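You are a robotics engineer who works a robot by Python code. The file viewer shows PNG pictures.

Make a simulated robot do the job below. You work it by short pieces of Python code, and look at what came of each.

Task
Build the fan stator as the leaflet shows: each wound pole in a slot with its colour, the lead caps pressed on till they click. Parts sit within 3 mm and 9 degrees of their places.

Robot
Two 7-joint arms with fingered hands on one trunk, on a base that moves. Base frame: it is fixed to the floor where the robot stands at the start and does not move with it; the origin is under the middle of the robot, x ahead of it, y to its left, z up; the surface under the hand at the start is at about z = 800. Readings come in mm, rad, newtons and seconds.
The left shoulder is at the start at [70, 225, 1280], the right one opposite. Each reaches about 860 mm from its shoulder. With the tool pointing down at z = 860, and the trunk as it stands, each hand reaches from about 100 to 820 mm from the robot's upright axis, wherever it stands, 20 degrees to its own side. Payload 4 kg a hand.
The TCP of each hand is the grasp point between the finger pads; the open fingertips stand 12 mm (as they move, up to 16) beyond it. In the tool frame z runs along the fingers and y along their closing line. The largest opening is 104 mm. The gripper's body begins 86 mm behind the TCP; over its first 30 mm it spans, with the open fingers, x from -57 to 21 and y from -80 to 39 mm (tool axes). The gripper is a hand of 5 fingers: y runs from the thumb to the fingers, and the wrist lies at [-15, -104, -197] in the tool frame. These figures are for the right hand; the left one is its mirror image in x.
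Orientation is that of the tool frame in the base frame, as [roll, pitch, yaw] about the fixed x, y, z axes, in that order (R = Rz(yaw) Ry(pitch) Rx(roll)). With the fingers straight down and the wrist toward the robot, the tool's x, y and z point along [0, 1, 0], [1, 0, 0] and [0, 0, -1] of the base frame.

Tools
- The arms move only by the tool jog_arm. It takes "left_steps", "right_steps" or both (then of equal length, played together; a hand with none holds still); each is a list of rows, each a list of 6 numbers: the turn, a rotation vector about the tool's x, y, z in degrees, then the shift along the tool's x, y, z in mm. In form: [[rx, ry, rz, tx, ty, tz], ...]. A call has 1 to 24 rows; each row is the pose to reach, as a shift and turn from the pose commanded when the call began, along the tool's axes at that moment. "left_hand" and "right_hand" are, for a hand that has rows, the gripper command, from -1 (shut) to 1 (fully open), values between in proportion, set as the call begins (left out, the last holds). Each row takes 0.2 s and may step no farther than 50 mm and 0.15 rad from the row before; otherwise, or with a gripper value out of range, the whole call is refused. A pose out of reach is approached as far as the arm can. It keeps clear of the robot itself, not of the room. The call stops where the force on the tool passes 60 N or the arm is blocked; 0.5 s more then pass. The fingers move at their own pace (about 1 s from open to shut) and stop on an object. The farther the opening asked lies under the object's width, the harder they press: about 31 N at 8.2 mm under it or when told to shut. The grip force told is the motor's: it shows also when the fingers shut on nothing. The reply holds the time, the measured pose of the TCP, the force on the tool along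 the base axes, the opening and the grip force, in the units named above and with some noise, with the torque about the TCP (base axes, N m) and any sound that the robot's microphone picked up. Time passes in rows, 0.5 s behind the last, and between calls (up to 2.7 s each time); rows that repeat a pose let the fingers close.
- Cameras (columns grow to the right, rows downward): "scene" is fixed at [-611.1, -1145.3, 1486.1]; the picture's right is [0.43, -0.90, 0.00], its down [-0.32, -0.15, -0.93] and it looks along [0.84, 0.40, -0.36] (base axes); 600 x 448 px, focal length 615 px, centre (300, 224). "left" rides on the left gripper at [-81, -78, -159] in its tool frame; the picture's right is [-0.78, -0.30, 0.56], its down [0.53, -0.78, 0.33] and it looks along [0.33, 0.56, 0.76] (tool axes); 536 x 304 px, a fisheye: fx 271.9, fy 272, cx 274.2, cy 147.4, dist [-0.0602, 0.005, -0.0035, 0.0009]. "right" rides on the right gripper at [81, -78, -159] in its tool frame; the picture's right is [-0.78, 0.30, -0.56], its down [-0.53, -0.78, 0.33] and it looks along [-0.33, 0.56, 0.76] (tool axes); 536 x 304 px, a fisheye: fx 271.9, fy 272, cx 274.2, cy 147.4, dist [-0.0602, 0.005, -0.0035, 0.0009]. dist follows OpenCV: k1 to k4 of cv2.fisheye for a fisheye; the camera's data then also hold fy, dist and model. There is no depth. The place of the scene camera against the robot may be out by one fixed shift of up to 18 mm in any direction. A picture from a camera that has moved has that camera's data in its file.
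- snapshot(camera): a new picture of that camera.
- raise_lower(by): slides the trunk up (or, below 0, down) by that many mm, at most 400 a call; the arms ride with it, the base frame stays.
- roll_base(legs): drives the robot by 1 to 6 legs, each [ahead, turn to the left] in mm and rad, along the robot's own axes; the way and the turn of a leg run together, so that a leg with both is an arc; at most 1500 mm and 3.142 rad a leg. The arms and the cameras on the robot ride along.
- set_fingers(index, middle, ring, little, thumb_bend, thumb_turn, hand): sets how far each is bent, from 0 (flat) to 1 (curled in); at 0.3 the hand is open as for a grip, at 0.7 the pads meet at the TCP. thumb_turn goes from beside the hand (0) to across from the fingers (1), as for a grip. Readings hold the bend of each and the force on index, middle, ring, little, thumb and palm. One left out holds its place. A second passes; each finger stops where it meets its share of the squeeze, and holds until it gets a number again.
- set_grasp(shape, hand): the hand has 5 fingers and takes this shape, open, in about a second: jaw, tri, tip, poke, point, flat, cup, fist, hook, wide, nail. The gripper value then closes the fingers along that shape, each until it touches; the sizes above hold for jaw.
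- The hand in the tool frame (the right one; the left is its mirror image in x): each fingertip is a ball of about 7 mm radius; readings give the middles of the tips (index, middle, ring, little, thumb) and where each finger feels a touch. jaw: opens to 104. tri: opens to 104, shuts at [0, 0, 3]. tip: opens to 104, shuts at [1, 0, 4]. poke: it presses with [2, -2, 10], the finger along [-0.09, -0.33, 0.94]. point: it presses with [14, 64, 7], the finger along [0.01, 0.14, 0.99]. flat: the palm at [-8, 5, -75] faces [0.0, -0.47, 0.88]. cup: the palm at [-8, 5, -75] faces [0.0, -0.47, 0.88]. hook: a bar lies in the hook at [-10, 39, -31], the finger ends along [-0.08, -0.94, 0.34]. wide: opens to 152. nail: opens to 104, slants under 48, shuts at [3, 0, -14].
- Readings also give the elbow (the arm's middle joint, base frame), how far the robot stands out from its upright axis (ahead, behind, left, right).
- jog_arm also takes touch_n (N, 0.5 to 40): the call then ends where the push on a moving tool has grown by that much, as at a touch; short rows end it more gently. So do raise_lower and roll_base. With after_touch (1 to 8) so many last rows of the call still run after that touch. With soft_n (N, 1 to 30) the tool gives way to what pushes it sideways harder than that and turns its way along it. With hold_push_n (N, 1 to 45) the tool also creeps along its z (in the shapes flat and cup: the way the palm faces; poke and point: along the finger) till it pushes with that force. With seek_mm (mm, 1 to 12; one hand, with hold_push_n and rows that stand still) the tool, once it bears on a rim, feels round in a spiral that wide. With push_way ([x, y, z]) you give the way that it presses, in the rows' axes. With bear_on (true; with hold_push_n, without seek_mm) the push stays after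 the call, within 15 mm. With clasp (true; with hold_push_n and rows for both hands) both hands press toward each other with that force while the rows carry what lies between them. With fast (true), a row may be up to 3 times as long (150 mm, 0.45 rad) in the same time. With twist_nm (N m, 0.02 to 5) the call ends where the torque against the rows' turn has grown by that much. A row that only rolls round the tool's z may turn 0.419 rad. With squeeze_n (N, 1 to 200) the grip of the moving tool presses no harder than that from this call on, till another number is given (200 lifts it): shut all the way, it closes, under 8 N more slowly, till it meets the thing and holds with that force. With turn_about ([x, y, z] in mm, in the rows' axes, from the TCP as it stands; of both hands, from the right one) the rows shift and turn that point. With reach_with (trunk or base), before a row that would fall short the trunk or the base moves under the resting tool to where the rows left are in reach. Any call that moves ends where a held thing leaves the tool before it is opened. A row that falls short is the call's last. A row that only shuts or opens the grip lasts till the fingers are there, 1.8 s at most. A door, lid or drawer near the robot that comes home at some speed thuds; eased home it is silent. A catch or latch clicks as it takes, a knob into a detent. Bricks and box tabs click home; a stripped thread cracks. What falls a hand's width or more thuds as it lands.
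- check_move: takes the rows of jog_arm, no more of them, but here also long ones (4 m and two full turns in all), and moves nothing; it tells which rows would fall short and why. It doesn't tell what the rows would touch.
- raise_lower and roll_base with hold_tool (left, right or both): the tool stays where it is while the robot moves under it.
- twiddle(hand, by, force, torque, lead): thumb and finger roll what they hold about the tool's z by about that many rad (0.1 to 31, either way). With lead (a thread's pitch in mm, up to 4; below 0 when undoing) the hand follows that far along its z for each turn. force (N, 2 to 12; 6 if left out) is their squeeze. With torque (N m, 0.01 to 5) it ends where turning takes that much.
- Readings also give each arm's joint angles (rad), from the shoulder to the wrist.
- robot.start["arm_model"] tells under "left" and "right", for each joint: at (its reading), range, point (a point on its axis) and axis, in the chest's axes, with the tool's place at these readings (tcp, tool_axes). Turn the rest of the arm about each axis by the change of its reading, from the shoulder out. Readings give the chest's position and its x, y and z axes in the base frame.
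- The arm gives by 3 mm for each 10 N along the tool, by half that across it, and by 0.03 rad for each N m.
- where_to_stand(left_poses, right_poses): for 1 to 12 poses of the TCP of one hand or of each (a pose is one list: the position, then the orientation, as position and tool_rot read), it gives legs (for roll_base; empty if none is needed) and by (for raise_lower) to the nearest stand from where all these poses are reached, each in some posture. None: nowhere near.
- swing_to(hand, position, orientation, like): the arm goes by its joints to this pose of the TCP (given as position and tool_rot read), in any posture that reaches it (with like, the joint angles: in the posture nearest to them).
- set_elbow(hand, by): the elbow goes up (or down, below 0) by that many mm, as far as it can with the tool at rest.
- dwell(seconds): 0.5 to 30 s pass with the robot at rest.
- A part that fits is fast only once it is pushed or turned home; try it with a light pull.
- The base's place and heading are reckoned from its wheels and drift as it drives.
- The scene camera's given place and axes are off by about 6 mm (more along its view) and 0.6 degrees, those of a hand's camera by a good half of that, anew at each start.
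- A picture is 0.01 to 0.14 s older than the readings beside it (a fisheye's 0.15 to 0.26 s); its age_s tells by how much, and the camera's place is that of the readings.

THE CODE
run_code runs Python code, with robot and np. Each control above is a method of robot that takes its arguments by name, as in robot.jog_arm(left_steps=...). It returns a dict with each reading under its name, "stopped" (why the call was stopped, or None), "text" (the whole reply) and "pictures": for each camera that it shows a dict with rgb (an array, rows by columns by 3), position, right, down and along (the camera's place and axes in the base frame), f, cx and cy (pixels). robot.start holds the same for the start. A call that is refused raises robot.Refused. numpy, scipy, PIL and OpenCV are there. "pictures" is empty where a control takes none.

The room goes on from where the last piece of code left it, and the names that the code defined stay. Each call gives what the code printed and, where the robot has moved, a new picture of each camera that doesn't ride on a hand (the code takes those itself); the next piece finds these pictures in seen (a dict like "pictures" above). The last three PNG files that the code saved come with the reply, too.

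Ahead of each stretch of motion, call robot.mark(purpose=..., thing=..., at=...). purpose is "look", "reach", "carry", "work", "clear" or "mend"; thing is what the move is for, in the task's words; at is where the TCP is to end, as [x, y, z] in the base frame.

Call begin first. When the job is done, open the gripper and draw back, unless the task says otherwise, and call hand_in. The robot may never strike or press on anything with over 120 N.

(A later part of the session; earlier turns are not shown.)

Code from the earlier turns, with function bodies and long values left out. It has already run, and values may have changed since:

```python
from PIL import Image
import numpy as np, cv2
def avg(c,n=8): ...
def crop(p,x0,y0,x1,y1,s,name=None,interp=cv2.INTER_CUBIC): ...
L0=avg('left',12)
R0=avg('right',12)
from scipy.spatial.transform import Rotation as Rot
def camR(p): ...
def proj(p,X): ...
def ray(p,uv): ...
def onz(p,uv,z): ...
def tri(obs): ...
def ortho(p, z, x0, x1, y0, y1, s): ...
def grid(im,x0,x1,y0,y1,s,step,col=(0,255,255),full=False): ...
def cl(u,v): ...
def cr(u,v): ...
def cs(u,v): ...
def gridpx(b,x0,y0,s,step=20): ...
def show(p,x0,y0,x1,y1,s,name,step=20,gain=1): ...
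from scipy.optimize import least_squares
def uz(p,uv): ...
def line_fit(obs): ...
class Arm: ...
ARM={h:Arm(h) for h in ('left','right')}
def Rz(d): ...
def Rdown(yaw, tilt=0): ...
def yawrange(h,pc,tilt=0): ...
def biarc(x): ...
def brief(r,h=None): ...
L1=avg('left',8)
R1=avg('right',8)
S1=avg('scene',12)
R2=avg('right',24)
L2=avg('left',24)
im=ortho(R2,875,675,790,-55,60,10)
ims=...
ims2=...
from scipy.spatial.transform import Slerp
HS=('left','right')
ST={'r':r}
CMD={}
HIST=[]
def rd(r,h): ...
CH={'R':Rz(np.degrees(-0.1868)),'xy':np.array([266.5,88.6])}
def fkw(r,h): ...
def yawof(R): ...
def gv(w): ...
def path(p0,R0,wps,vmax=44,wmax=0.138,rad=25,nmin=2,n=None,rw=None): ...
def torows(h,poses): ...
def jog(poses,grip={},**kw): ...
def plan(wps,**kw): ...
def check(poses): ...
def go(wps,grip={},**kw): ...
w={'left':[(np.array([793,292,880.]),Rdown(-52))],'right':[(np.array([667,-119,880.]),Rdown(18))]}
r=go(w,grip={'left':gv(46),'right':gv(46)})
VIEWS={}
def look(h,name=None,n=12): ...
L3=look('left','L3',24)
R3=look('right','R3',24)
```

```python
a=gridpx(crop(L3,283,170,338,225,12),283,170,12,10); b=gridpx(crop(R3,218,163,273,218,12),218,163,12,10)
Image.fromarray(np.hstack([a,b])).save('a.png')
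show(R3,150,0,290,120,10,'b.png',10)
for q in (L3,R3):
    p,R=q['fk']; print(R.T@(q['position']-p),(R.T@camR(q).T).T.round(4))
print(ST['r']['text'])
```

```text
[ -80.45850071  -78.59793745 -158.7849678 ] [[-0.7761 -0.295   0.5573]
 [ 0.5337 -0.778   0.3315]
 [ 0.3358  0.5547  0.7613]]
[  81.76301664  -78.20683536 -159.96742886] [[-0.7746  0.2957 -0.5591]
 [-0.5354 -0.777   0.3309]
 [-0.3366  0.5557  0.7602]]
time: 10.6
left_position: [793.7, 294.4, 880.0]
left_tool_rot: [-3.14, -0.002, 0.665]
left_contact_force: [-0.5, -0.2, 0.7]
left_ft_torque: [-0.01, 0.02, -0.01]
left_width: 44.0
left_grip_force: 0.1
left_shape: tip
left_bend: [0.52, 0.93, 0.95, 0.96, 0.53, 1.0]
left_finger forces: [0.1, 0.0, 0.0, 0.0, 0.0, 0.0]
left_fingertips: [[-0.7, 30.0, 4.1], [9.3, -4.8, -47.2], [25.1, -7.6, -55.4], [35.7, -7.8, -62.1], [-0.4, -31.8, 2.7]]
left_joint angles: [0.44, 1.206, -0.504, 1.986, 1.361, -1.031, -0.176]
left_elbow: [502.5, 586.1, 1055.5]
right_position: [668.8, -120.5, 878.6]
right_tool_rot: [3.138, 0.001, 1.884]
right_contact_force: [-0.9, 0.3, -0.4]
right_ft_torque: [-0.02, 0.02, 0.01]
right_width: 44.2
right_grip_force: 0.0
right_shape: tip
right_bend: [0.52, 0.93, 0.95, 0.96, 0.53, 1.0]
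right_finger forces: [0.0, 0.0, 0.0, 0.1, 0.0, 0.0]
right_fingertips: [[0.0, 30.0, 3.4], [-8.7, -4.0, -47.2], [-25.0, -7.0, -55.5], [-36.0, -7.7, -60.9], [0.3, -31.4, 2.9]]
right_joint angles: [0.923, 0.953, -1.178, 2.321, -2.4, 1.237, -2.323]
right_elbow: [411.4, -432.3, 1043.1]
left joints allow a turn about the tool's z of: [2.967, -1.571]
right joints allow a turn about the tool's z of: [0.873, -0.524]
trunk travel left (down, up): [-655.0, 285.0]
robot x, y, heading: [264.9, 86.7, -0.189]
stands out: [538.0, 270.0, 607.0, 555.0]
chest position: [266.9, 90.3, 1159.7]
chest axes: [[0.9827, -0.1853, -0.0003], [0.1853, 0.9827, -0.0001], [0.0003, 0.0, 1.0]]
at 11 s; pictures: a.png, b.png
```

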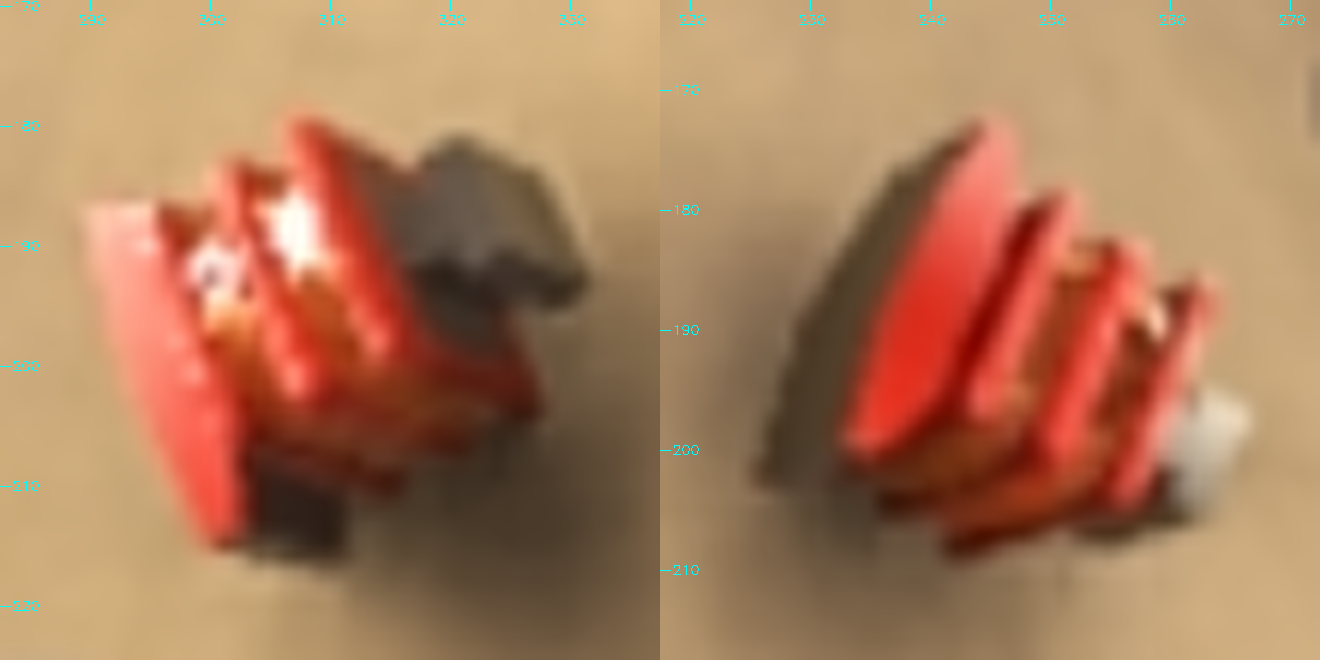

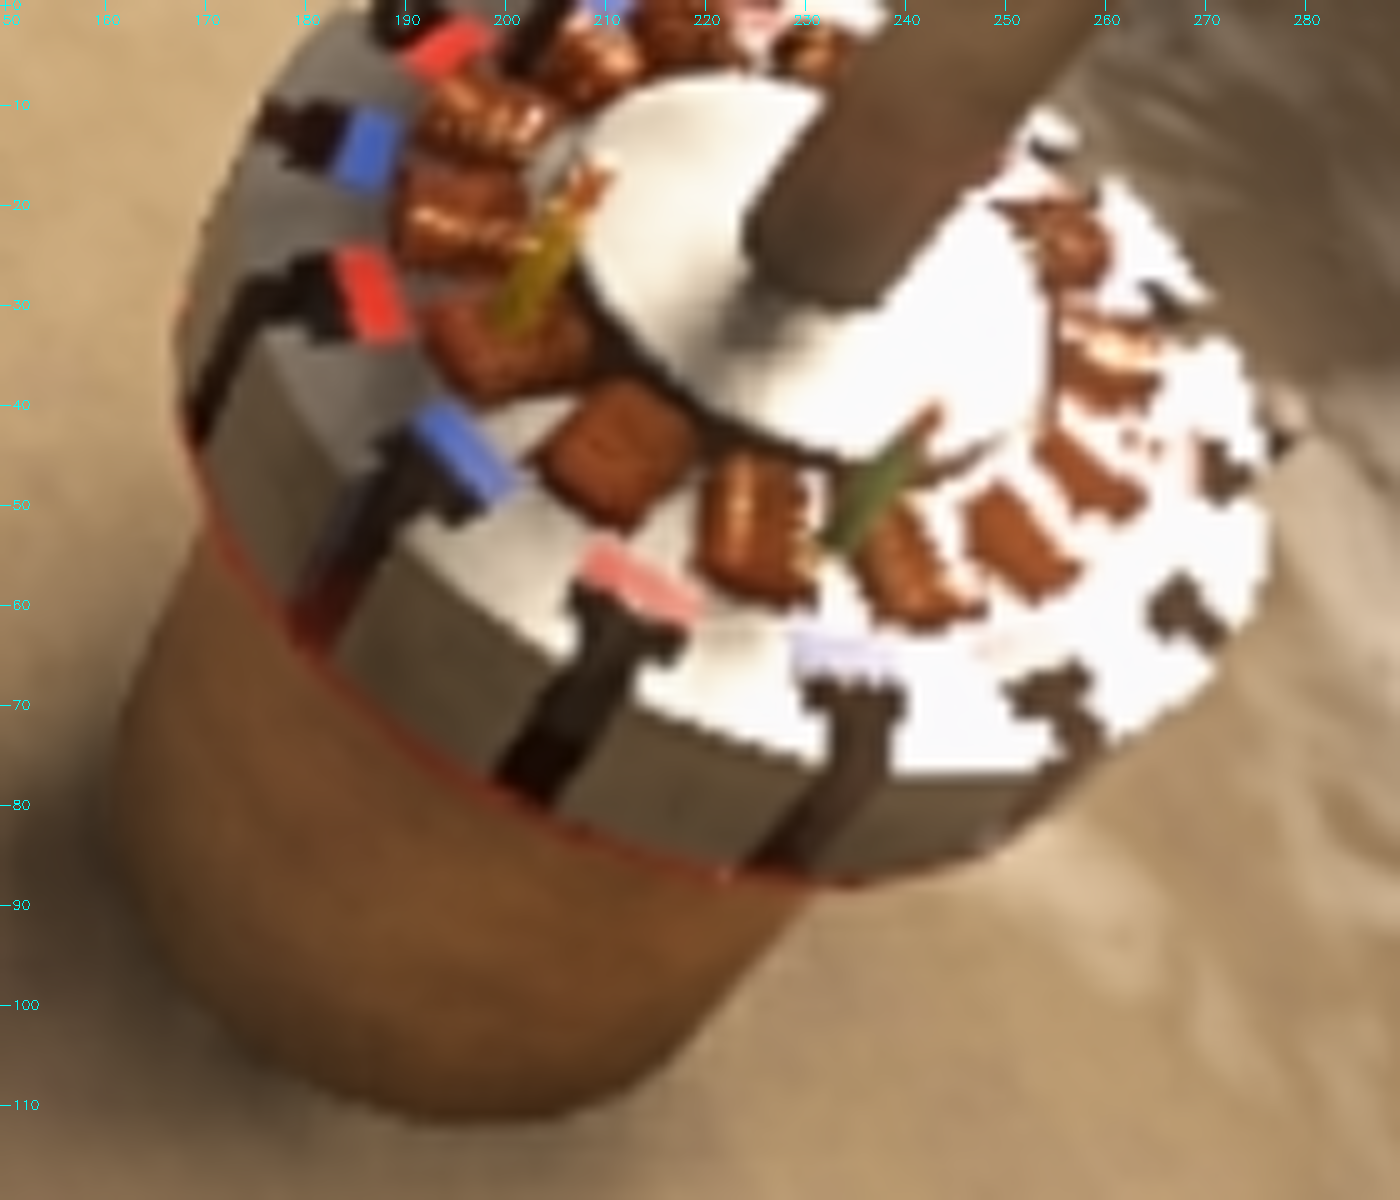

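```python
import time,os
print(os.cpu_count())
def rays_px(p,u,v):
    if p.get('model')=='fisheye':
        x=(u-p['cx'])/p['f']; y=(v-p['cy'])/p['fy']; td=np.hypot(x,y)+1e-12; k=p['dist']; t=td.copy()
        for i in range(12): t=td/(1+k[0]*t**2+k[1]*t**4+k[2]*t**6+k[3]*t**8)
        return np.stack([np.sin(t)*x/td,np.sin(t)*y/td,np.cos(t)],-1)
    d=np.stack([(u-p['cx'])/p['f'],(v-p['cy'])/p['f'],np.ones_like(u)],-1); return d/np.linalg.norm(d,axis=-1,keepdims=True)
def projc(p,c):
    if p.get('model')=='fisheye':
        r=np.hypot(c[...,0],c[...,1])+1e-12; t=np.arctan2(r,c[...,2]); k=p['dist']
        td=t*(1+k[0]*t**2+k[1]*t**4+k[2]*t**6+k[3]*t**8)
        return np.stack([p['f']*td*c[...,0]/r+p['cx'],p['fy']*td*c[...,1]/r+p['cy']],-1)
    return np.stack([p['f']*c[...,0]/c[...,2]+p['cx'],p['f']*c[...,1]/c[...,2]+p['cy']],-1)
LAB={}
def lab(*k): return LAB.setdefault(k,len(LAB)+1)
def prism(poly,z0,z1,mat,top=None,nb=8,side=None,ang=0,axis='z'):
    poly=np.array(poly,float)
    if np.sum(poly[:,0]*np.roll(poly[:,1],-1)-poly[:,1]*np.roll(poly[:,0],-1))<0: poly=poly[::-1]
    if ang: poly=poly@Rz(ang)[:2,:2].T
    e=np.roll(poly,-1,0)-poly; n=np.stack([e[:,1],-e[:,0]],1); n/=np.linalg.norm(n,axis=1)[:,None]+1e-12
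    N=np.vstack([np.c_[n,np.zeros(len(n))],[0,0,1],[0,0,-1]]); d=np.r_[(n*poly).sum(1),z1,-z0]
    L=[lab(side or mat,'s',int(np.round(np.arctan2(a[1],a[0])/2/np.pi*nb))%nb) for a in n]+[lab(top or mat,'t'),lab(mat,'b')]
    Vx=np.vstack([np.c_[poly,np.full(len(poly),z0)],np.c_[poly,np.full(len(poly),z1)]])
    if axis=='x': # polygon given in (y,z), extruded along x
        N=N[:,[2,0,1]]; Vx=Vx[:,[2,0,1]]
    return (N,d,np.array(L),Vx)
def rect(x0,x1,w,w1=None): 
    w1=w if w1 is None else w1
    return [(x0,-w/2),(x1,-w1/2),(x1,w1/2),(x0,w/2)]
def circ(r,n=16,c=(0,0),ph=0): 
    a=np.arange(n)*2*np.pi/n+ph; r=r*np.sqrt(2*np.pi/n/np.sin(2*np.pi/n)); return np.c_[c[0]+r*np.cos(a),c[1]+r*np.sin(a)]
def xform(prims,R,t):
    return [(N@R.T,d+(N@R.T)@t,L,Vx@R.T+t) for N,d,L,Vx in prims]
class ROI:
    def __init__(s,p,box,ss=3,mask=None,sig=0.55,bg=10,ridge=0.02):
        H,W=p['rgb'].shape[:2]; x0,y0,x1,y1=[int(round(b)) for b in box]; x0=max(x0,0);y0=max(y0,0);x1=min(x1,W);y1=min(y1,H)
        s.p=p; s.box=(x0,y0,x1,y1); s.ss=ss; s.w=x1-x0; s.h=y1-y0; s.sig=sig; s.ridge=ridge
        iu,iv=np.meshgrid(np.arange(s.w*ss),np.arange(s.h*ss))
        u=x0+(iu+((iv%ss)+.5)/ss)/ss-.5; v=y0+(iv+(ss-(iu%ss)-.5)/ss)/ss-.5
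        s.D=rays_px(p,u,v).astype(np.float32); s.pix=(iv//ss)*s.w+iu//ss
        s.I=p['rgb'][y0:y1,x0:x1].reshape(-1,3).astype(np.float32)
        s.m=np.ones(s.w*s.h,np.float32) if mask is None else mask[y0:y1,x0:x1].ravel().astype(np.float32)
        s.m=s.m*(s.I.max(1)>3); s.W=s.m.copy()
        def basis(n):
            k=max(2,int(round(n/bg))+1); g=np.linspace(0,n-1,k); return np.maximum(0,1-np.abs(np.arange(n)[:,None]-g)/(g[1]-g[0]))
        s.B=np.einsum('ia,jb->ijab',basis(s.h),basis(s.w)).reshape(s.h*s.w,-1).astype(np.float32)
    def labels(s,prims,Rc,tc):
        # x_cam = Rc x + tc
        x0,y0,x1,y1=s.box; ss=s.ss; Z=np.full(s.D.shape[:2],1e9,np.float32); Lb=np.zeros(s.D.shape[:2],np.int32)
        uvall=projc(s.p,np.vstack([q[3] for q in prims])@Rc.T+tc); k=0
        for N,d,L,Vx in prims:
            uv=uvall[k:k+len(Vx)]; k+=len(Vx); lo=uv.min(0); hi=uv.max(0)
            a=max(0,int((lo[0]-x0-.3)*ss)); b=min(s.w*ss,int((hi[0]-x0+1.6)*ss)); c=max(0,int((lo[1]-y0-.3)*ss)); e=min(s.h*ss,int((hi[1]-y0+1.6)*ss))
            if a>=b or c>=e: continue
            Nc=N@Rc.T; dc=d+Nc@tc; fr=dc<0
            if not fr.any(): continue
            Dd=s.D[c:e,a:b].reshape(-1,3)
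            q=(Nc/dc[:,None]).astype(np.float32)@Dd.T   # 1/t
            qf=q[fr]; j=qf.argmin(0); qi=qf.min(0); qo=q[~fr].max(0)
            hit=(qi>qo)&(qi>0); t=np.where(hit,1/np.maximum(qi,1e-9),1e9).reshape(e-c,b-a)
            z=Z[c:e,a:b]; m=t<z; z[m]=t[m]; Lb[c:e,a:b][m]=L[fr][j].reshape(e-c,b-a)[m]
        return Lb
    def blur(s,A):
        return cv2.GaussianBlur(A.reshape(s.h,s.w,-1),(0,0),s.sig,borderType=cv2.BORDER_REPLICATE).reshape(s.h*s.w,-1)
    def model(s,prims,Rc,tc):
        Lb=s.labels(prims,Rc,tc); cnt=np.bincount(Lb.ravel(),minlength=len(LAB)+1); cnt[0]=1; ids=np.nonzero(cnt)[0]; mp=np.zeros(len(cnt),np.int64); mp[ids]=np.arange(len(ids)); K=len(ids)
        C=np.bincount((s.pix*K+mp[Lb]).ravel(),minlength=s.w*s.h*K).reshape(-1,K).astype(np.float32)/s.ss**2
        C=s.blur(C); A=np.hstack([C[:,1:],C[:,:1]*s.B]); Aw=A*s.W[:,None]
        G=(Aw.T@A).astype(float); b=(Aw.T@s.I).astype(float)
        pri=(A.T@s.I)/(A.sum(0)[:,None]+1e-6); lam=np.r_[np.full(K-1,s.ridge*10),np.full(s.B.shape[1],s.ridge*10)]
        col=np.linalg.solve(G+np.diag(lam),b+lam[:,None]*pri)
        s.M=A@col.astype(np.float32); s.Lb=Lb; s.cov=1-C[:,0]; return s.M
    def res(s,prims,Rc,tc): return ((s.model(prims,Rc,tc)-s.I)*np.sqrt(s.W)[:,None]).ravel()
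    def reweight(s,c=22):
        e=np.sqrt(((s.M-s.I)**2).mean(1)); s.W=s.m/(1+(e/c)**2); return float((s.m*c*c*np.log1p((e/c)**2)).sum())
    def view(s,z=8):
        up=lambda a:np.clip(cv2.resize(a.reshape(s.h,s.w,3).astype(np.float32),None,fx=z,fy=z,interpolation=cv2.INTER_CUBIC),0,255).astype(np.uint8)
        a=up(s.I); b=up(s.M*(0.5+0.5*s.m[:,None])); L=cv2.resize(s.Lb.astype(np.float32),(s.w*z,s.h*z),interpolation=cv2.INTER_NEAREST)
        e=(L!=np.roll(L,1,0))|(L!=np.roll(L,1,1)); c=a.copy(); c[e]=(0.45*c[e]+0.55*np.array([0,255,255])).astype(np.uint8)
        return np.hstack([a,c,b])
def tile(ims,cols=1):
    H=max(i.shape[0] for i in ims); W=max(i.shape[1] for i in ims); rows=(len(ims)+cols-1)//cols; o=np.zeros((rows*H,cols*W,3),np.uint8)
    for k,i in enumerate(ims): o[k//cols*H:k//cols*H+i.shape[0],k%cols*W:k%cols*W+i.shape[1]]=i
    return o
def save(a,n): Image.fromarray(a).save(n)
def gn(x0,steps,terms,prior=None,it=8,c=22,verb=False):
    """terms: list of (roi, fn(x)->(prims,Rc,tc), indices of x that it uses)"""
    x=np.array(x0,float); steps=np.array(steps,float); n=len(x); S=14.
    def cost(x):
        t=0
        for roi,fn,_ in terms: roi.model(*fn(x)); t+=roi.reweight(c)*3/S**2
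        return t+(np.sum(prior(x)**2) if prior else 0)
    f=cost(x); lam=1e-3
    for k in range(it):
        Hh=np.zeros((n,n)); g=np.zeros(n)
        for roi,fn,idx in terms:
            r0=roi.res(*fn(x))/S; idx=[i for i in idx if steps[i]>0]; J=[]
            for i in idx:
                e=np.zeros(n); e[i]=steps[i]; J.append((roi.res(*fn(x+e))-roi.res(*fn(x-e)))/(2*S*steps[i]))
            J=np.array(J); Hh[np.ix_(idx,idx)]+=J@J.T; g[idx]+=J@r0
        if prior:
            p0=prior(x); J=np.array([(prior(x+np.eye(n)[i]*1e-4)-p0)/1e-4*(steps[i]>0) for i in range(n)]); Hh+=J@J.T; g+=J@p0
        Hh+=np.diag(np.where(steps>0,1e-3/np.maximum(steps,1e-9)**2,1.0))
        dx=-np.linalg.solve(Hh+lam*np.diag(np.diag(Hh)),g); mx=np.max(np.abs(dx)/np.where(steps>0,steps,1)); 
        if mx>8: dx*=8/mx
        best=(f,0)
        for a in (1,2,0.4):
            if a==0.4 and best[1]>0: break
            ff=cost(x+a*dx)
            if ff<best[0]: best=(ff,a)
        x=x+best[1]*dx; df=f-best[0]; f=cost(x)
        if verb: print(k,round(f,1),best[1])
        if best[1]==0 or (df<1e-3*f and mx<0.5): break
    return x,f,np.linalg.inv(Hh)
PD=dict(H=26.,W=19.6,ft=1.6,Lc=14.6,cw=18.4,cz=0.8,ch=2.5,s0=15.5,s1=21.5,se=19.8,sw=28.,sz0=4.,sz1=22.,cz1=24.5,t0=-7.5,t1=-3.5,tw=8.8,nw=4.6,tz0=4.,tz1=22.,pw=14.,pt=0.6,fc=1.0)
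def rrect(w,z0,z1,c): return [(-w/2+c,z0),(w/2-c,z0),(w/2,z0+c),(w/2,z1-c),(w/2-c,z1),(-w/2+c,z1),(-w/2,z1-c),(-w/2,z0+c)]
def pole_prims(d):
    P=[]
    for i,x in enumerate((0,(d['Lc']-d['ft'])/2,d['Lc']-d['ft'])):
        P.append(prism(rrect(d['W'],0,d['H'],max(0.1,d['fc'])),x,x+d['ft'],'fl',nb=8,axis='x',top='flo'))
    P.append(prism(rrect(d['cw'],d['cz'],d['H']-d['cz'],max(0.1,d['ch'])),0.5,d['Lc']-0.5,'cu',axis='x'))
    a=d['s1']-d['se']; sh=[(d['s0'],-d['sw']/2)]+[(d['s1']-a*t*t,t*d['sw']/2) for t in np.linspace(-1,1,6)]+[(d['s0'],d['sw']/2)]
    P.append(prism(sh,d['sz0'],d['sz1'],'shoe')); P.append(prism(sh,d['sz1'],d['cz1'],'cap'))
    P.append(prism(rect(d['t0'],d['t1'],d['tw']),d['tz0'],d['tz1'],'tail',nb=4)); P.append(prism(rect(d['t1'],0,d['nw']),d['tz0'],d['tz1'],'neck',top='tail',nb=4))
    P.append(prism(rect(-d['pt'],d['s0'],d['pw']),d['tz0'],d['tz1'],'root',top='tail',nb=4))
    return xform(P,np.eye(3),np.array([-d['Lc']/2,0,0]))
def w2c(p,R,t):
    C=camR(p); return C@R,C@(np.asarray(t)-p['position'])
def roi_for(p,prims,R,t,pad=6,**kw):
    Rc,tc=w2c(p,R,t); uv=projc(p,np.vstack([q[3] for q in prims])@Rc.T+tc); return ROI(p,np.r_[uv.min(0)-pad,uv.max(0)+pad+1],**kw)
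ZT=800.
pp=pole_prims(PD); ims=[]; t0=time.time()
PF={}
for nm,p,x0 in [('R1L3',L3,(792,291,38)),('R6R3',R3,(666,-122,108)),('R6R2',R2,(667,-121,108)),('R1L2',L2,(791,290,38)),('R2L2',L2,(931,218,139)),('B1L2',L2,(876,360,16))]:
    best=None
    for dx in (-3,0,3):
        for dy in (-3,0,3):
            x=np.array(x0,float)+[dx,dy,0]
            if best is None: roi=roi_for(p,pp,Rz(x0[2]),[x0[0],x0[1],ZT],pad=8)
            roi.W=roi.m.copy(); roi.model(pp,*w2c(p,Rz(x[2]),[x[0],x[1],ZT])); f=roi.reweight()
            if best is None or f<best[0]: best=(f,x)
    x,f,C=gn(best[1],[.3,.3,1.5],[(roi,lambda x,p=p:(pp,*w2c(p,Rz(x[2]),[x[0],x[1],ZT])),[0,1,2])])
    print(nm,x.round(1),round(f),time.time()-t0); ims.append(roi.view(8)); PF[nm]=(p,roi,x)
save(tile(ims[:3]),'a.png'); save(tile(ims[3:]),'b.png')
```

```text
2
R1L3 [796.3 290.9  28.4] 6405 0.6246364116668701
R6R3 [ 672.6 -118.4  109.8] 5692 1.2514724731445312
R6R2 [ 665.8 -121.5  107.9] 1453 1.438028335571289
R1L2 [791.1 291.3  35.8] 937 1.6465752124786377
R2L2 [932.8 220.1 140.4] 795 1.7846612930297852
B1L2 [877.2 362.9  14.7] 1631 1.9621024131774902
at 11 s; pictures: a.png, b.png
```

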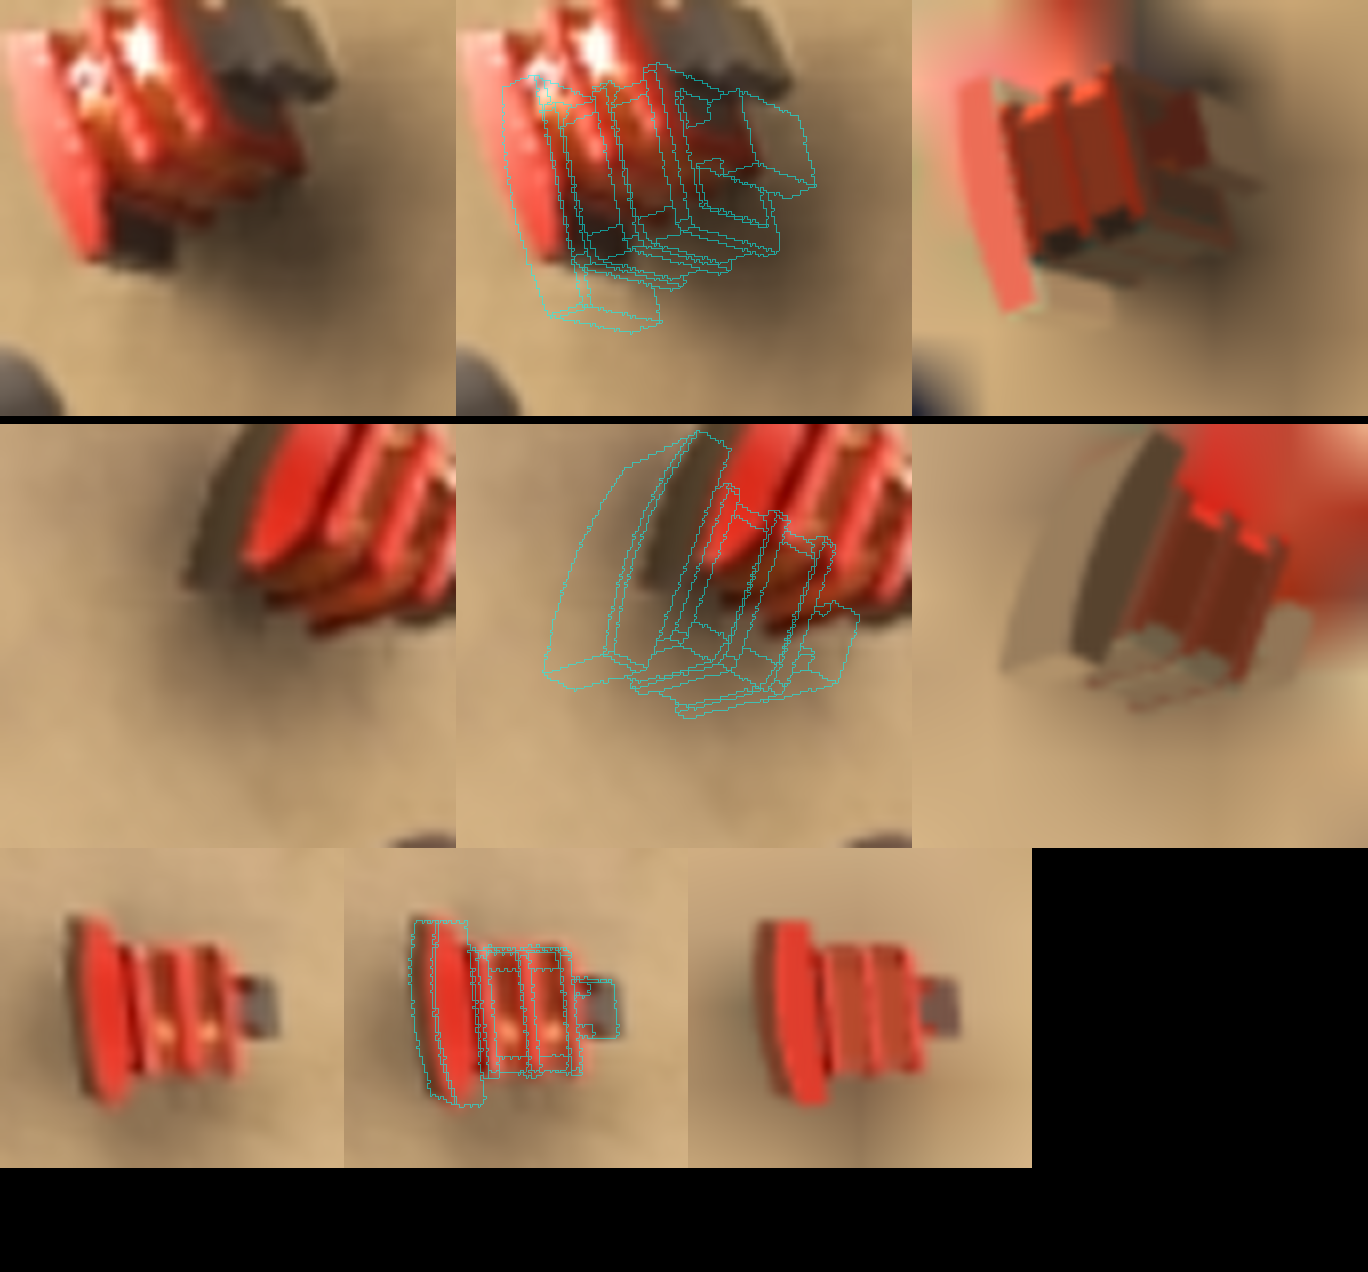

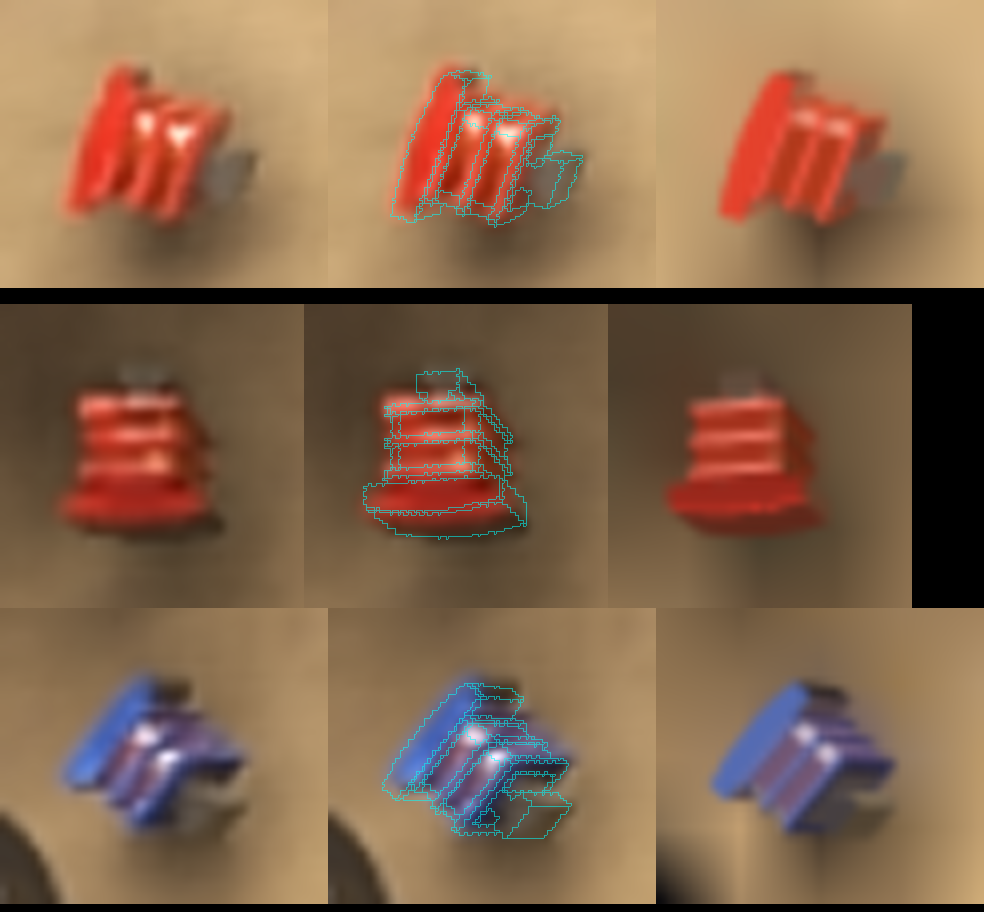

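```python
def k3(u,v): return np.array([(u+.5)/3-.5,(v+.5)/3-.5])
KP={'L1':dict(d1=(1395,356),d2=(1461,303),g=(1331,633),b=(1141,632),s=(1568,335),r1=(1262,539),r2=(1331,492)),
'R1':dict(d1=(408,350),d2=(499,414),g=(125,375),b=(101,215),s=(522,559),r1=(195,281),r2=(254,328),y=(552,860)),
'L2':dict(d1=(1408,260),d2=(1482,201),g=(1340,601),b=(1094,600),r1=(1248,483),r2=(1336,422)),
'R2':dict(d1=(441,245),d2=(555,326),g=(82,266),b=(77,92),s=(586,501),r1=(180,160),r2=(246,214),y=(631,901)),
'L3':dict(g=(1008,196),r1=(846,219),r2=(896,111)),'R3':dict(d2=(911,243),y=(771,843))}
VW=dict(L1=L1,R1=R1,L2=L2,R2=R2,L3=L3,R3=R3)
KO={v:{k:k3(*uv) for k,uv in KP[v].items()} for v in KP}
KO['L3']['R1']=np.array([303.3,193.2]); KO['L2']['R1']=k3(1120,786); KO['R3']['R6']=np.array([254.0,191.0]); KO['R2']['R6']=k3(534,775)
names=sorted({k for v in KO for k in KO[v]})
X0={k:tri([(VW[v],KO[v][k]) for v in KO if k in KO[v]])[0] for k in names}
print({k:v.round(1) for k,v in X0.items()})
def adj(p,c):
    q=dict(p); C=camR(p); C2=Rot.from_rotvec(np.radians(c[:3])).as_matrix()@C; q['right'],q['down'],q['along']=C2; q['position']=p['position']+C.T@c[3:6]; return q
def f(x):
    cal={'L':x[:6],'R':x[6:12]}; out=[x[:3]/0.4,x[3:6]/2.5,x[6:9]/0.4,x[9:12]/2.5]; X=dict(zip(names,x[12:12+3*len(names)].reshape(-1,3))); nz=x[12+3*len(names):].reshape(-1,6)
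    for i,v in enumerate(KO):
        q=adj(VW[v],cal[v[0]]+nz[i]); out+= [nz[i,:3]/0.07,nz[i,3:]/0.7]
        for k,uv in KO[v].items(): out.append((proj(q,X[k])-uv)/0.4)
    return np.concatenate(out)
s=least_squares(f,np.r_[np.zeros(12),np.concatenate([X0[k] for k in names]),np.zeros(36)],loss='soft_l1')
sd=np.sqrt(np.diag(np.linalg.inv(s.jac.T@s.jac)))
print(s.cost,s.x[:12].round(2),sd[:12].round(2))
for i,k in enumerate(names): print(k,s.x[12+3*i:15+3*i].round(1),sd[12+3*i:15+3*i].round(1))
CAL={'left':s.x[:6].copy(),'right':s.x[6:12].copy()}
```

```text
{'R1': array([791. , 285.6, 849.2]), 'R6': array([ 665. , -110. ,  871.3]), 'b': array([878.2, 251.7, 808.5]), 'd1': array([888.1,  -8. , 807.2]), 'd2': array([873.5, -77.5, 810. ]), 'g': array([788.5, 155.2, 830.2]), 'r1': array([867.1, 149.3, 816.3]), 'r2': array([856.1,  93.9, 816.7]), 's': array([ 791.1, -118.8,  813.8]), 'y': array([ 624.8, -166.7,  841.7])}
19.827121878088036 [-0.15 -0.72 -0.31  3.56 -0.82  0.63  0.09  0.1  -0.24  3.01 -3.2   0.53] [0.3  0.35 0.24 2.8  2.04 2.17 0.32 0.31 0.21 2.93 2.92 2.12]
R1 [788.8 282.2 841.3] [1.9 1.8 3.5]
R6 [ 668.4 -109.1  873.3] [2.1 2.4 3.7]
b [872.6 242.2 824. ] [1.9 2.3 3.8]
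d1 [880.4  -9.  822.2] [2.4 2.7 3.1]
d2 [866.4 -77.  822.1] [2.5 2.7 3.1]
g [786.3 152.2 833.7] [1.8 2.3 2.9]
r1 [863.5 145.3 820.2] [1.9 2.4 3. ]
r2 [852.3  90.7 820.5] [2.  2.6 2.9]
s [ 785.6 -114.4  835.7] [2.6 2.6 4.1]
y [ 627.8 -166.4  844.2] [2.2 2.4 4.3]
at 11 s; pictures: none, as the robot has not moved
```

```python
L3b=look('left','L3b',24); R3b=look('right','R3b',24)
for a,b in ((L3,L3b),(R3,R3b)): print(a['position'],b['position'],a['age_s'],b['age_s'],np.abs(a['rgb']-b['rgb']).mean())
save(np.hstack([crop(L3,200,100,400,300,3),crop(L3b,200,100,400,300,3)]),'a.png')
save(np.hstack([crop(R3,150,20,350,300,3),crop(R3b,150,20,350,300,3)]),'b.png')
print(R2['position'],L2['position'])
```

```text
[ 681.3  306.3 1038.4] [ 681.3  306.3 1038.4] 0.209 0.209 0.1956647
[ 567.4  -66.7 1037.2] [ 567.4  -66.7 1037.2] 0.188 0.188 1.3398578
[ 659.  -44. 1146.] [ 756.9  205.1 1212.7]
at 11 s; pictures: a.png, b.png
```

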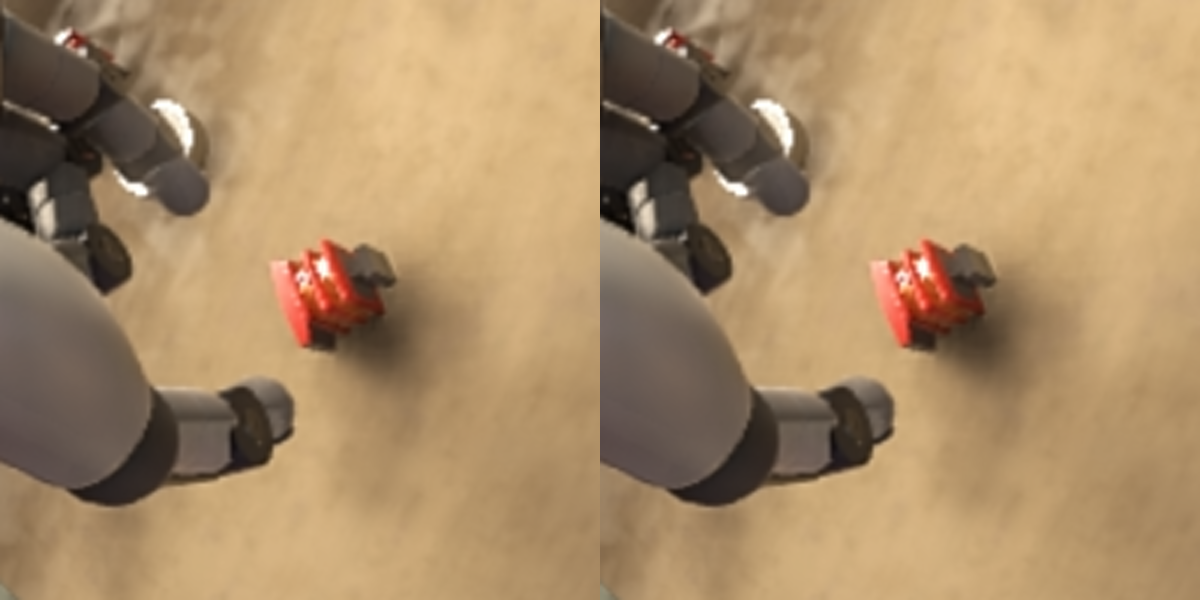

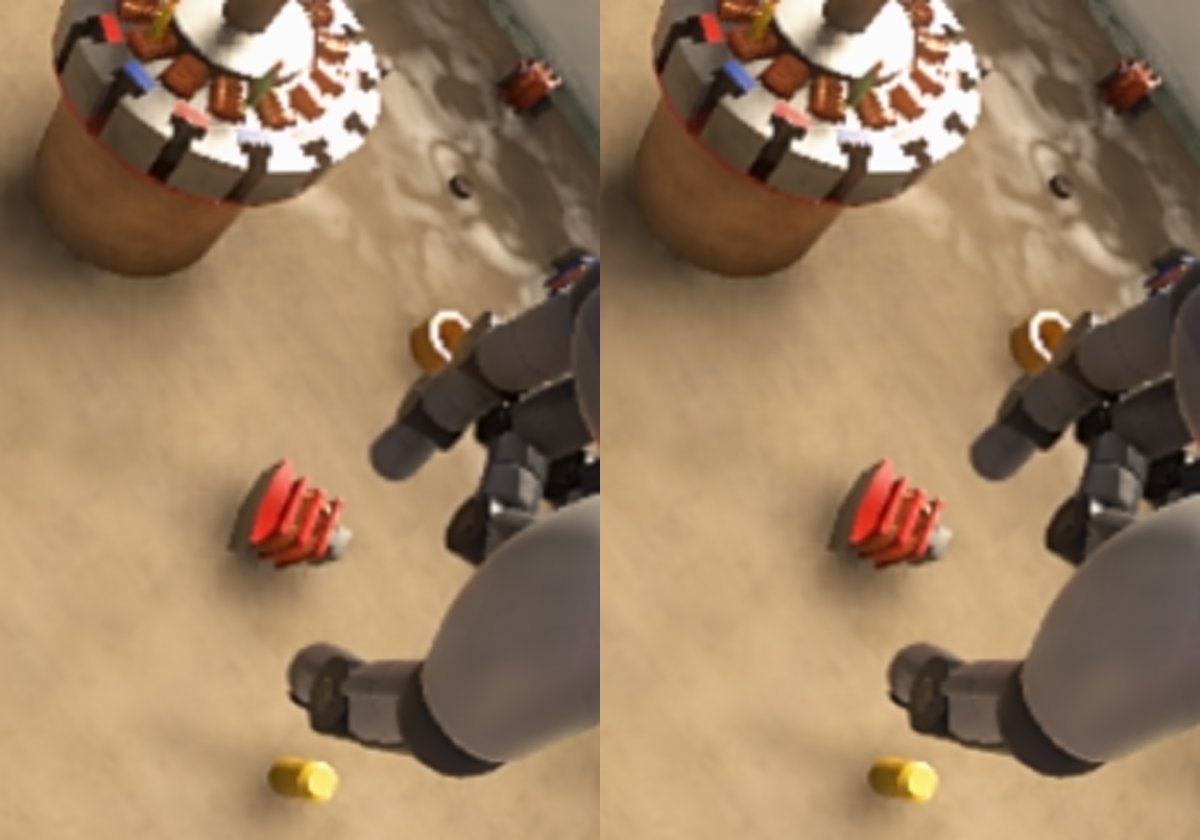

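```python
CD=dict(R=50.5,T=18.,h0=42.5,h1=46.6,hw=10.4,nw=5.6,m0=38.2,m1=42.3,mw=10.4,hubR=22.5,hubH=9.,shR=7.,shH=60.,c0=25.,c1=37.5,cw=9.5,cH=3.,sR=35.,sH=60.)
SL=360/14
def core_prims(d,stand=True):
    P=[]; R=d['R']; a=np.radians(SL/2)
    for k in range(14):
        an=k*SL
        for sg in (1,-1):
            x1=np.sqrt(R*R-(d['hw']/2)**2); x2=np.sqrt(R*R-(d['nw']/2)**2)
            P.append(prism([(d['h0'],sg*d['hw']/2),(x1,sg*d['hw']/2),(R*np.cos(a),sg*R*np.sin(a)),(d['h0'],sg*d['h0']*np.tan(a))],-d['T'],0,'cs',top=('ct',(2*k+(sg>0))//2),ang=an,nb=14))
            P.append(prism([(d['h1'],sg*d['nw']/2),(x2,sg*d['nw']/2),(x1,sg*d['hw']/2),(d['h1'],sg*d['hw']/2)],-d['T'],0,'cs',top=('ct',k),ang=an,nb=14))
        P.append(prism([(0,0),(d['h0'],-d['h0']*np.tan(a)),(d['h0'],d['h0']*np.tan(a))],-d['T'],0,'cs',top=('ct',k),ang=an,nb=14))
        P.append(prism(rect(d['m0'],d['m1'],d['mw']),0,0.2,('mk',k),ang=an,nb=1))
        P.append(prism(rect(d['c0'],d['c1'],d['cw']),0,d['cH'],('cp',k),ang=an+SL/2,nb=1))
    # tell slot walls from outer faces
    out=[]
    for N,dd,L,Vx in P:
        L=L.copy(); side=np.abs(N[:,2])<.5; iscs=np.isin(L,[v for kk,v in LAB.items() if kk[0]=='cs'])
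        L[side&iscs&(dd<R-2)]=lab('slotwall'); out.append((N,dd,L,Vx))
    P=out
    P.append(prism(circ(d['hubR'],28),0,d['hubH'],'hub',nb=4)); P.append(prism(circ(d['shR'],16),0,d['shH'],'shaft',nb=6))
    P.append(prism(circ(R,42),-d['T']-1.2,-d['T'],'floor',nb=1))
    if stand: P.append(prism(circ(d['sR'],28),-d['T']-d['sH'],-d['T']-1.2,'stand',nb=14))
    return P
cp=core_prims(CD)
def marks(c,yaw,r=40.3): return np.array([c+Rz(yaw+k*SL)@[r,0,0] for k in range(14)])
# hand-picked marks: slot index k (angle 2+25.7k)
obsR3={5:(194,3.5),6:(186,28.8),7:(195.5,44.6),8:(213.3,57.2),9:(234,64.8)}
obsR3={4:(194,3.5),5:(185.7,14),6:(186.3,28.8),7:(195.5,44.6),8:(213.3,57.2),9:(234,64.8)}
o2={0:(772.2,7.2),4:(721.5,44.5),5:(705.5,36.8),6:(694.5,22.2),7:(691.5,4.5),8:(695.7,-13),9:(707.5,-26.3),11:(742,-33.2)}
for k in obsR3:
    uv2=proj(R2,[*o2[k],875.]); print(k,*tri([(R2,uv2),(R3,np.array(obsR3[k]))]))
print(tri([(R2,KO['R2']['R6']),(R3,KO['R3']['R6'])]),tri([(R2,KO['R2']['y']),(R3,KO['R3']['y'])]),tri([(R2,KO['R2']['d2']),(R3,KO['R3']['d2'])]))
for q in (R1,R2,R3):
    print(q['position'],[onz(q,uv,z).round(1) for uv,z in [({id(R1):k3(481,763),id(R2):KO['R2']['R6'],id(R3):KO['R3']['R6']}[id(q)],z) for z in (825,840,855)]])
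print(onz(R0,cr(670,680),840),onz(L0,cl(1168,312),840))
```

```text
4 [716.26965797  34.90694458 900.07000654] [array([1.3, 0.1]), array([-1.3, -1. ])]
5 [701.9416523   27.87383076 899.51961531] [array([1.6, 0.1]), array([-1.6, -1.2])]
6 [691.89599822  14.36781904 899.97045066] [array([1.7, 0.1]), array([-1.8, -1.4])]
7 [689.06611193  -1.31701352 899.46364019] [array([1.5, 0.1]), array([-1.6, -1.2])]
8 [692.58480511 -17.30608789 900.88888472] [array([1.4, 0.2]), array([-1.5, -1.2])]
9 [703.35938922 -29.62146834 900.30146334] [array([1.7, 0.3]), array([-1.8, -1.5])]
(array([ 664.99755318, -110.01109636,  871.25526042]), [array([-0.5, -0.2]), array([0.6, 0.5])]) (array([ 624.10179658, -166.01210225,  843.43541638]), [array([0.8, 0.4]), array([-0.9, -1. ])]) (array([859.6865103 , -76.21327885, 822.87609306]), [array([0.5, 0.1]), array([-0.4, -0.4])])
[ 660.5  -44.  1264.5] [array([ 667.8, -121.7,  825. ]), array([ 667.5, -119.1,  840. ]), array([ 667.3, -116.4,  855. ])]
[ 659.  -44. 1146.] [array([ 666. , -121.8,  825. ]), array([ 665.7, -118.2,  840. ]), array([ 665.3, -114.5,  855. ])]
[ 567.4  -66.7 1037.2] [array([ 692.1, -121.3,  825. ]), array([ 683.3, -117.5,  840. ]), array([ 674.5, -113.6,  855. ])]
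[ 663.81351786 -122.13756982  840.        ] [ 679.66083381 -119.19898247  840.        ]
at 11 s; pictures: none, as the robot has not moved
```

```python
S3=avg('scene',12)
save(np.vstack([crop(S1,70,170,250,280,6),crop(S3,70,170,250,280,6)]),'a.png')
```

```text
at 11 s; pictures: a.png
```

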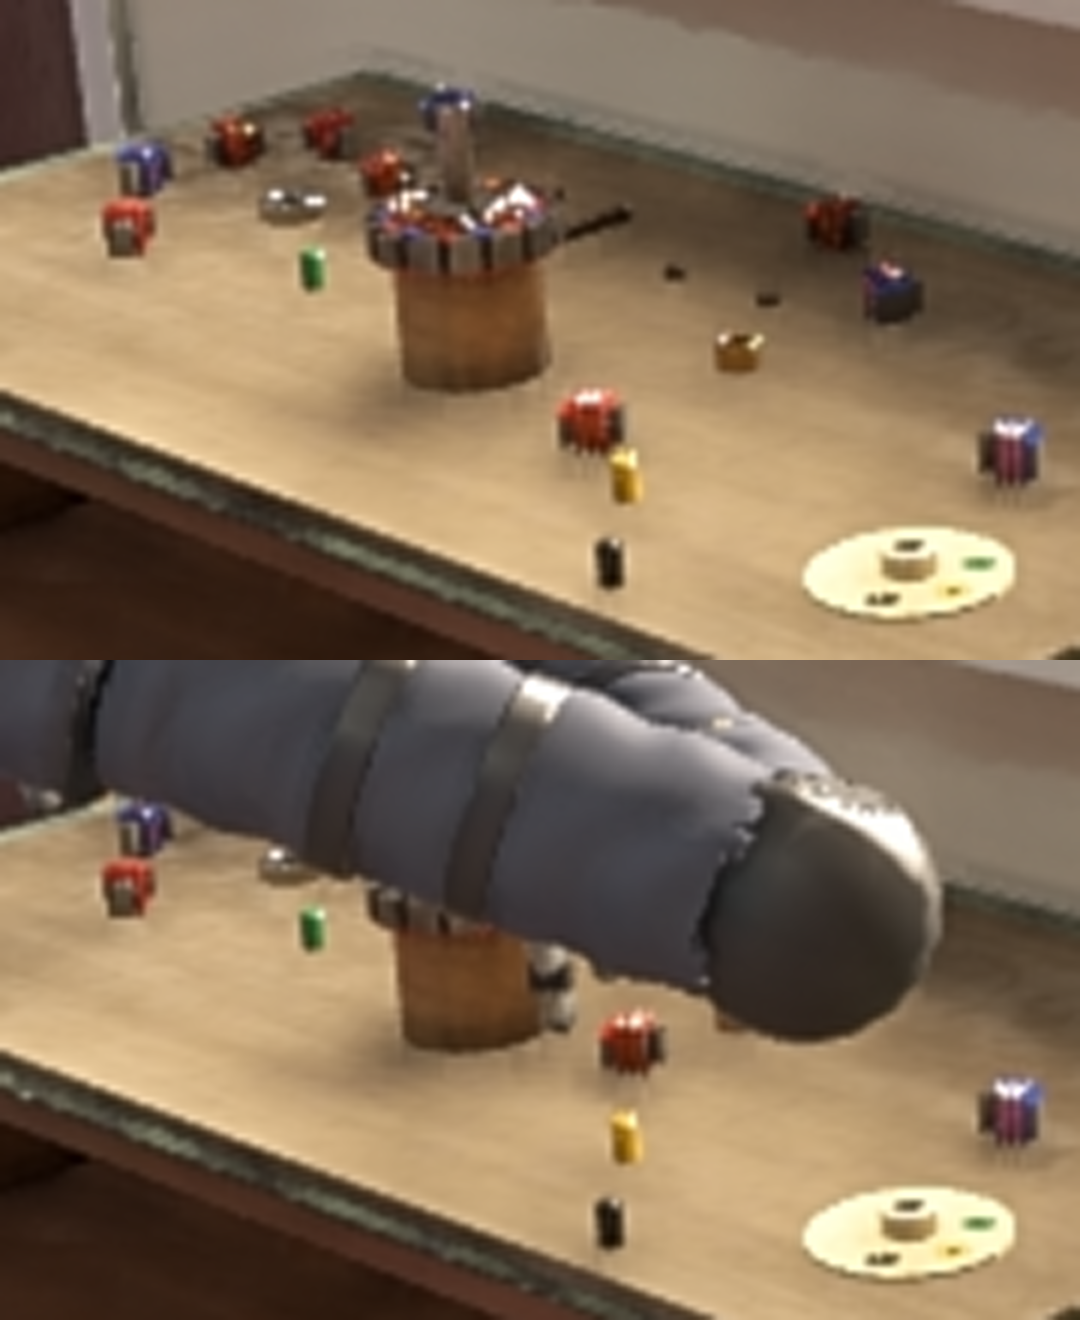

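```python
r=robot.dwell(seconds=0.5); ST['r']=r; brief(r)
L4=look('left','L4',24); R4=look('right','R4',24); S4=avg('scene',12)
save(np.vstack([crop(S3,70,170,250,280,6),crop(S4,70,170,250,280,6)]),'a.png')
save(np.hstack([crop(R3,150,20,350,300,3),crop(R4,150,20,350,300,3)]),'b.png')
save(np.hstack([crop(L3,200,20,400,300,3),crop(L4,200,20,400,300,3)]),'c.png')
```

```text
left pos [793.9, 294.5, 879.7] rot [3.139, 0.0, 0.667] F [-0.1, -0.4, 0.0] w 44.0 g 0.1
right pos [668.7, -120.6, 878.8] rot [3.138, 0.001, 1.884] F [0.4, -0.2, 0.8] w 44.2 g 0.0
t 11.2 stopped None base [264.9, 86.7, -0.189] chest [266.7, 90.3, 1159.7]
at 11 s; pictures: scene, a.png, b.png, c.png
```

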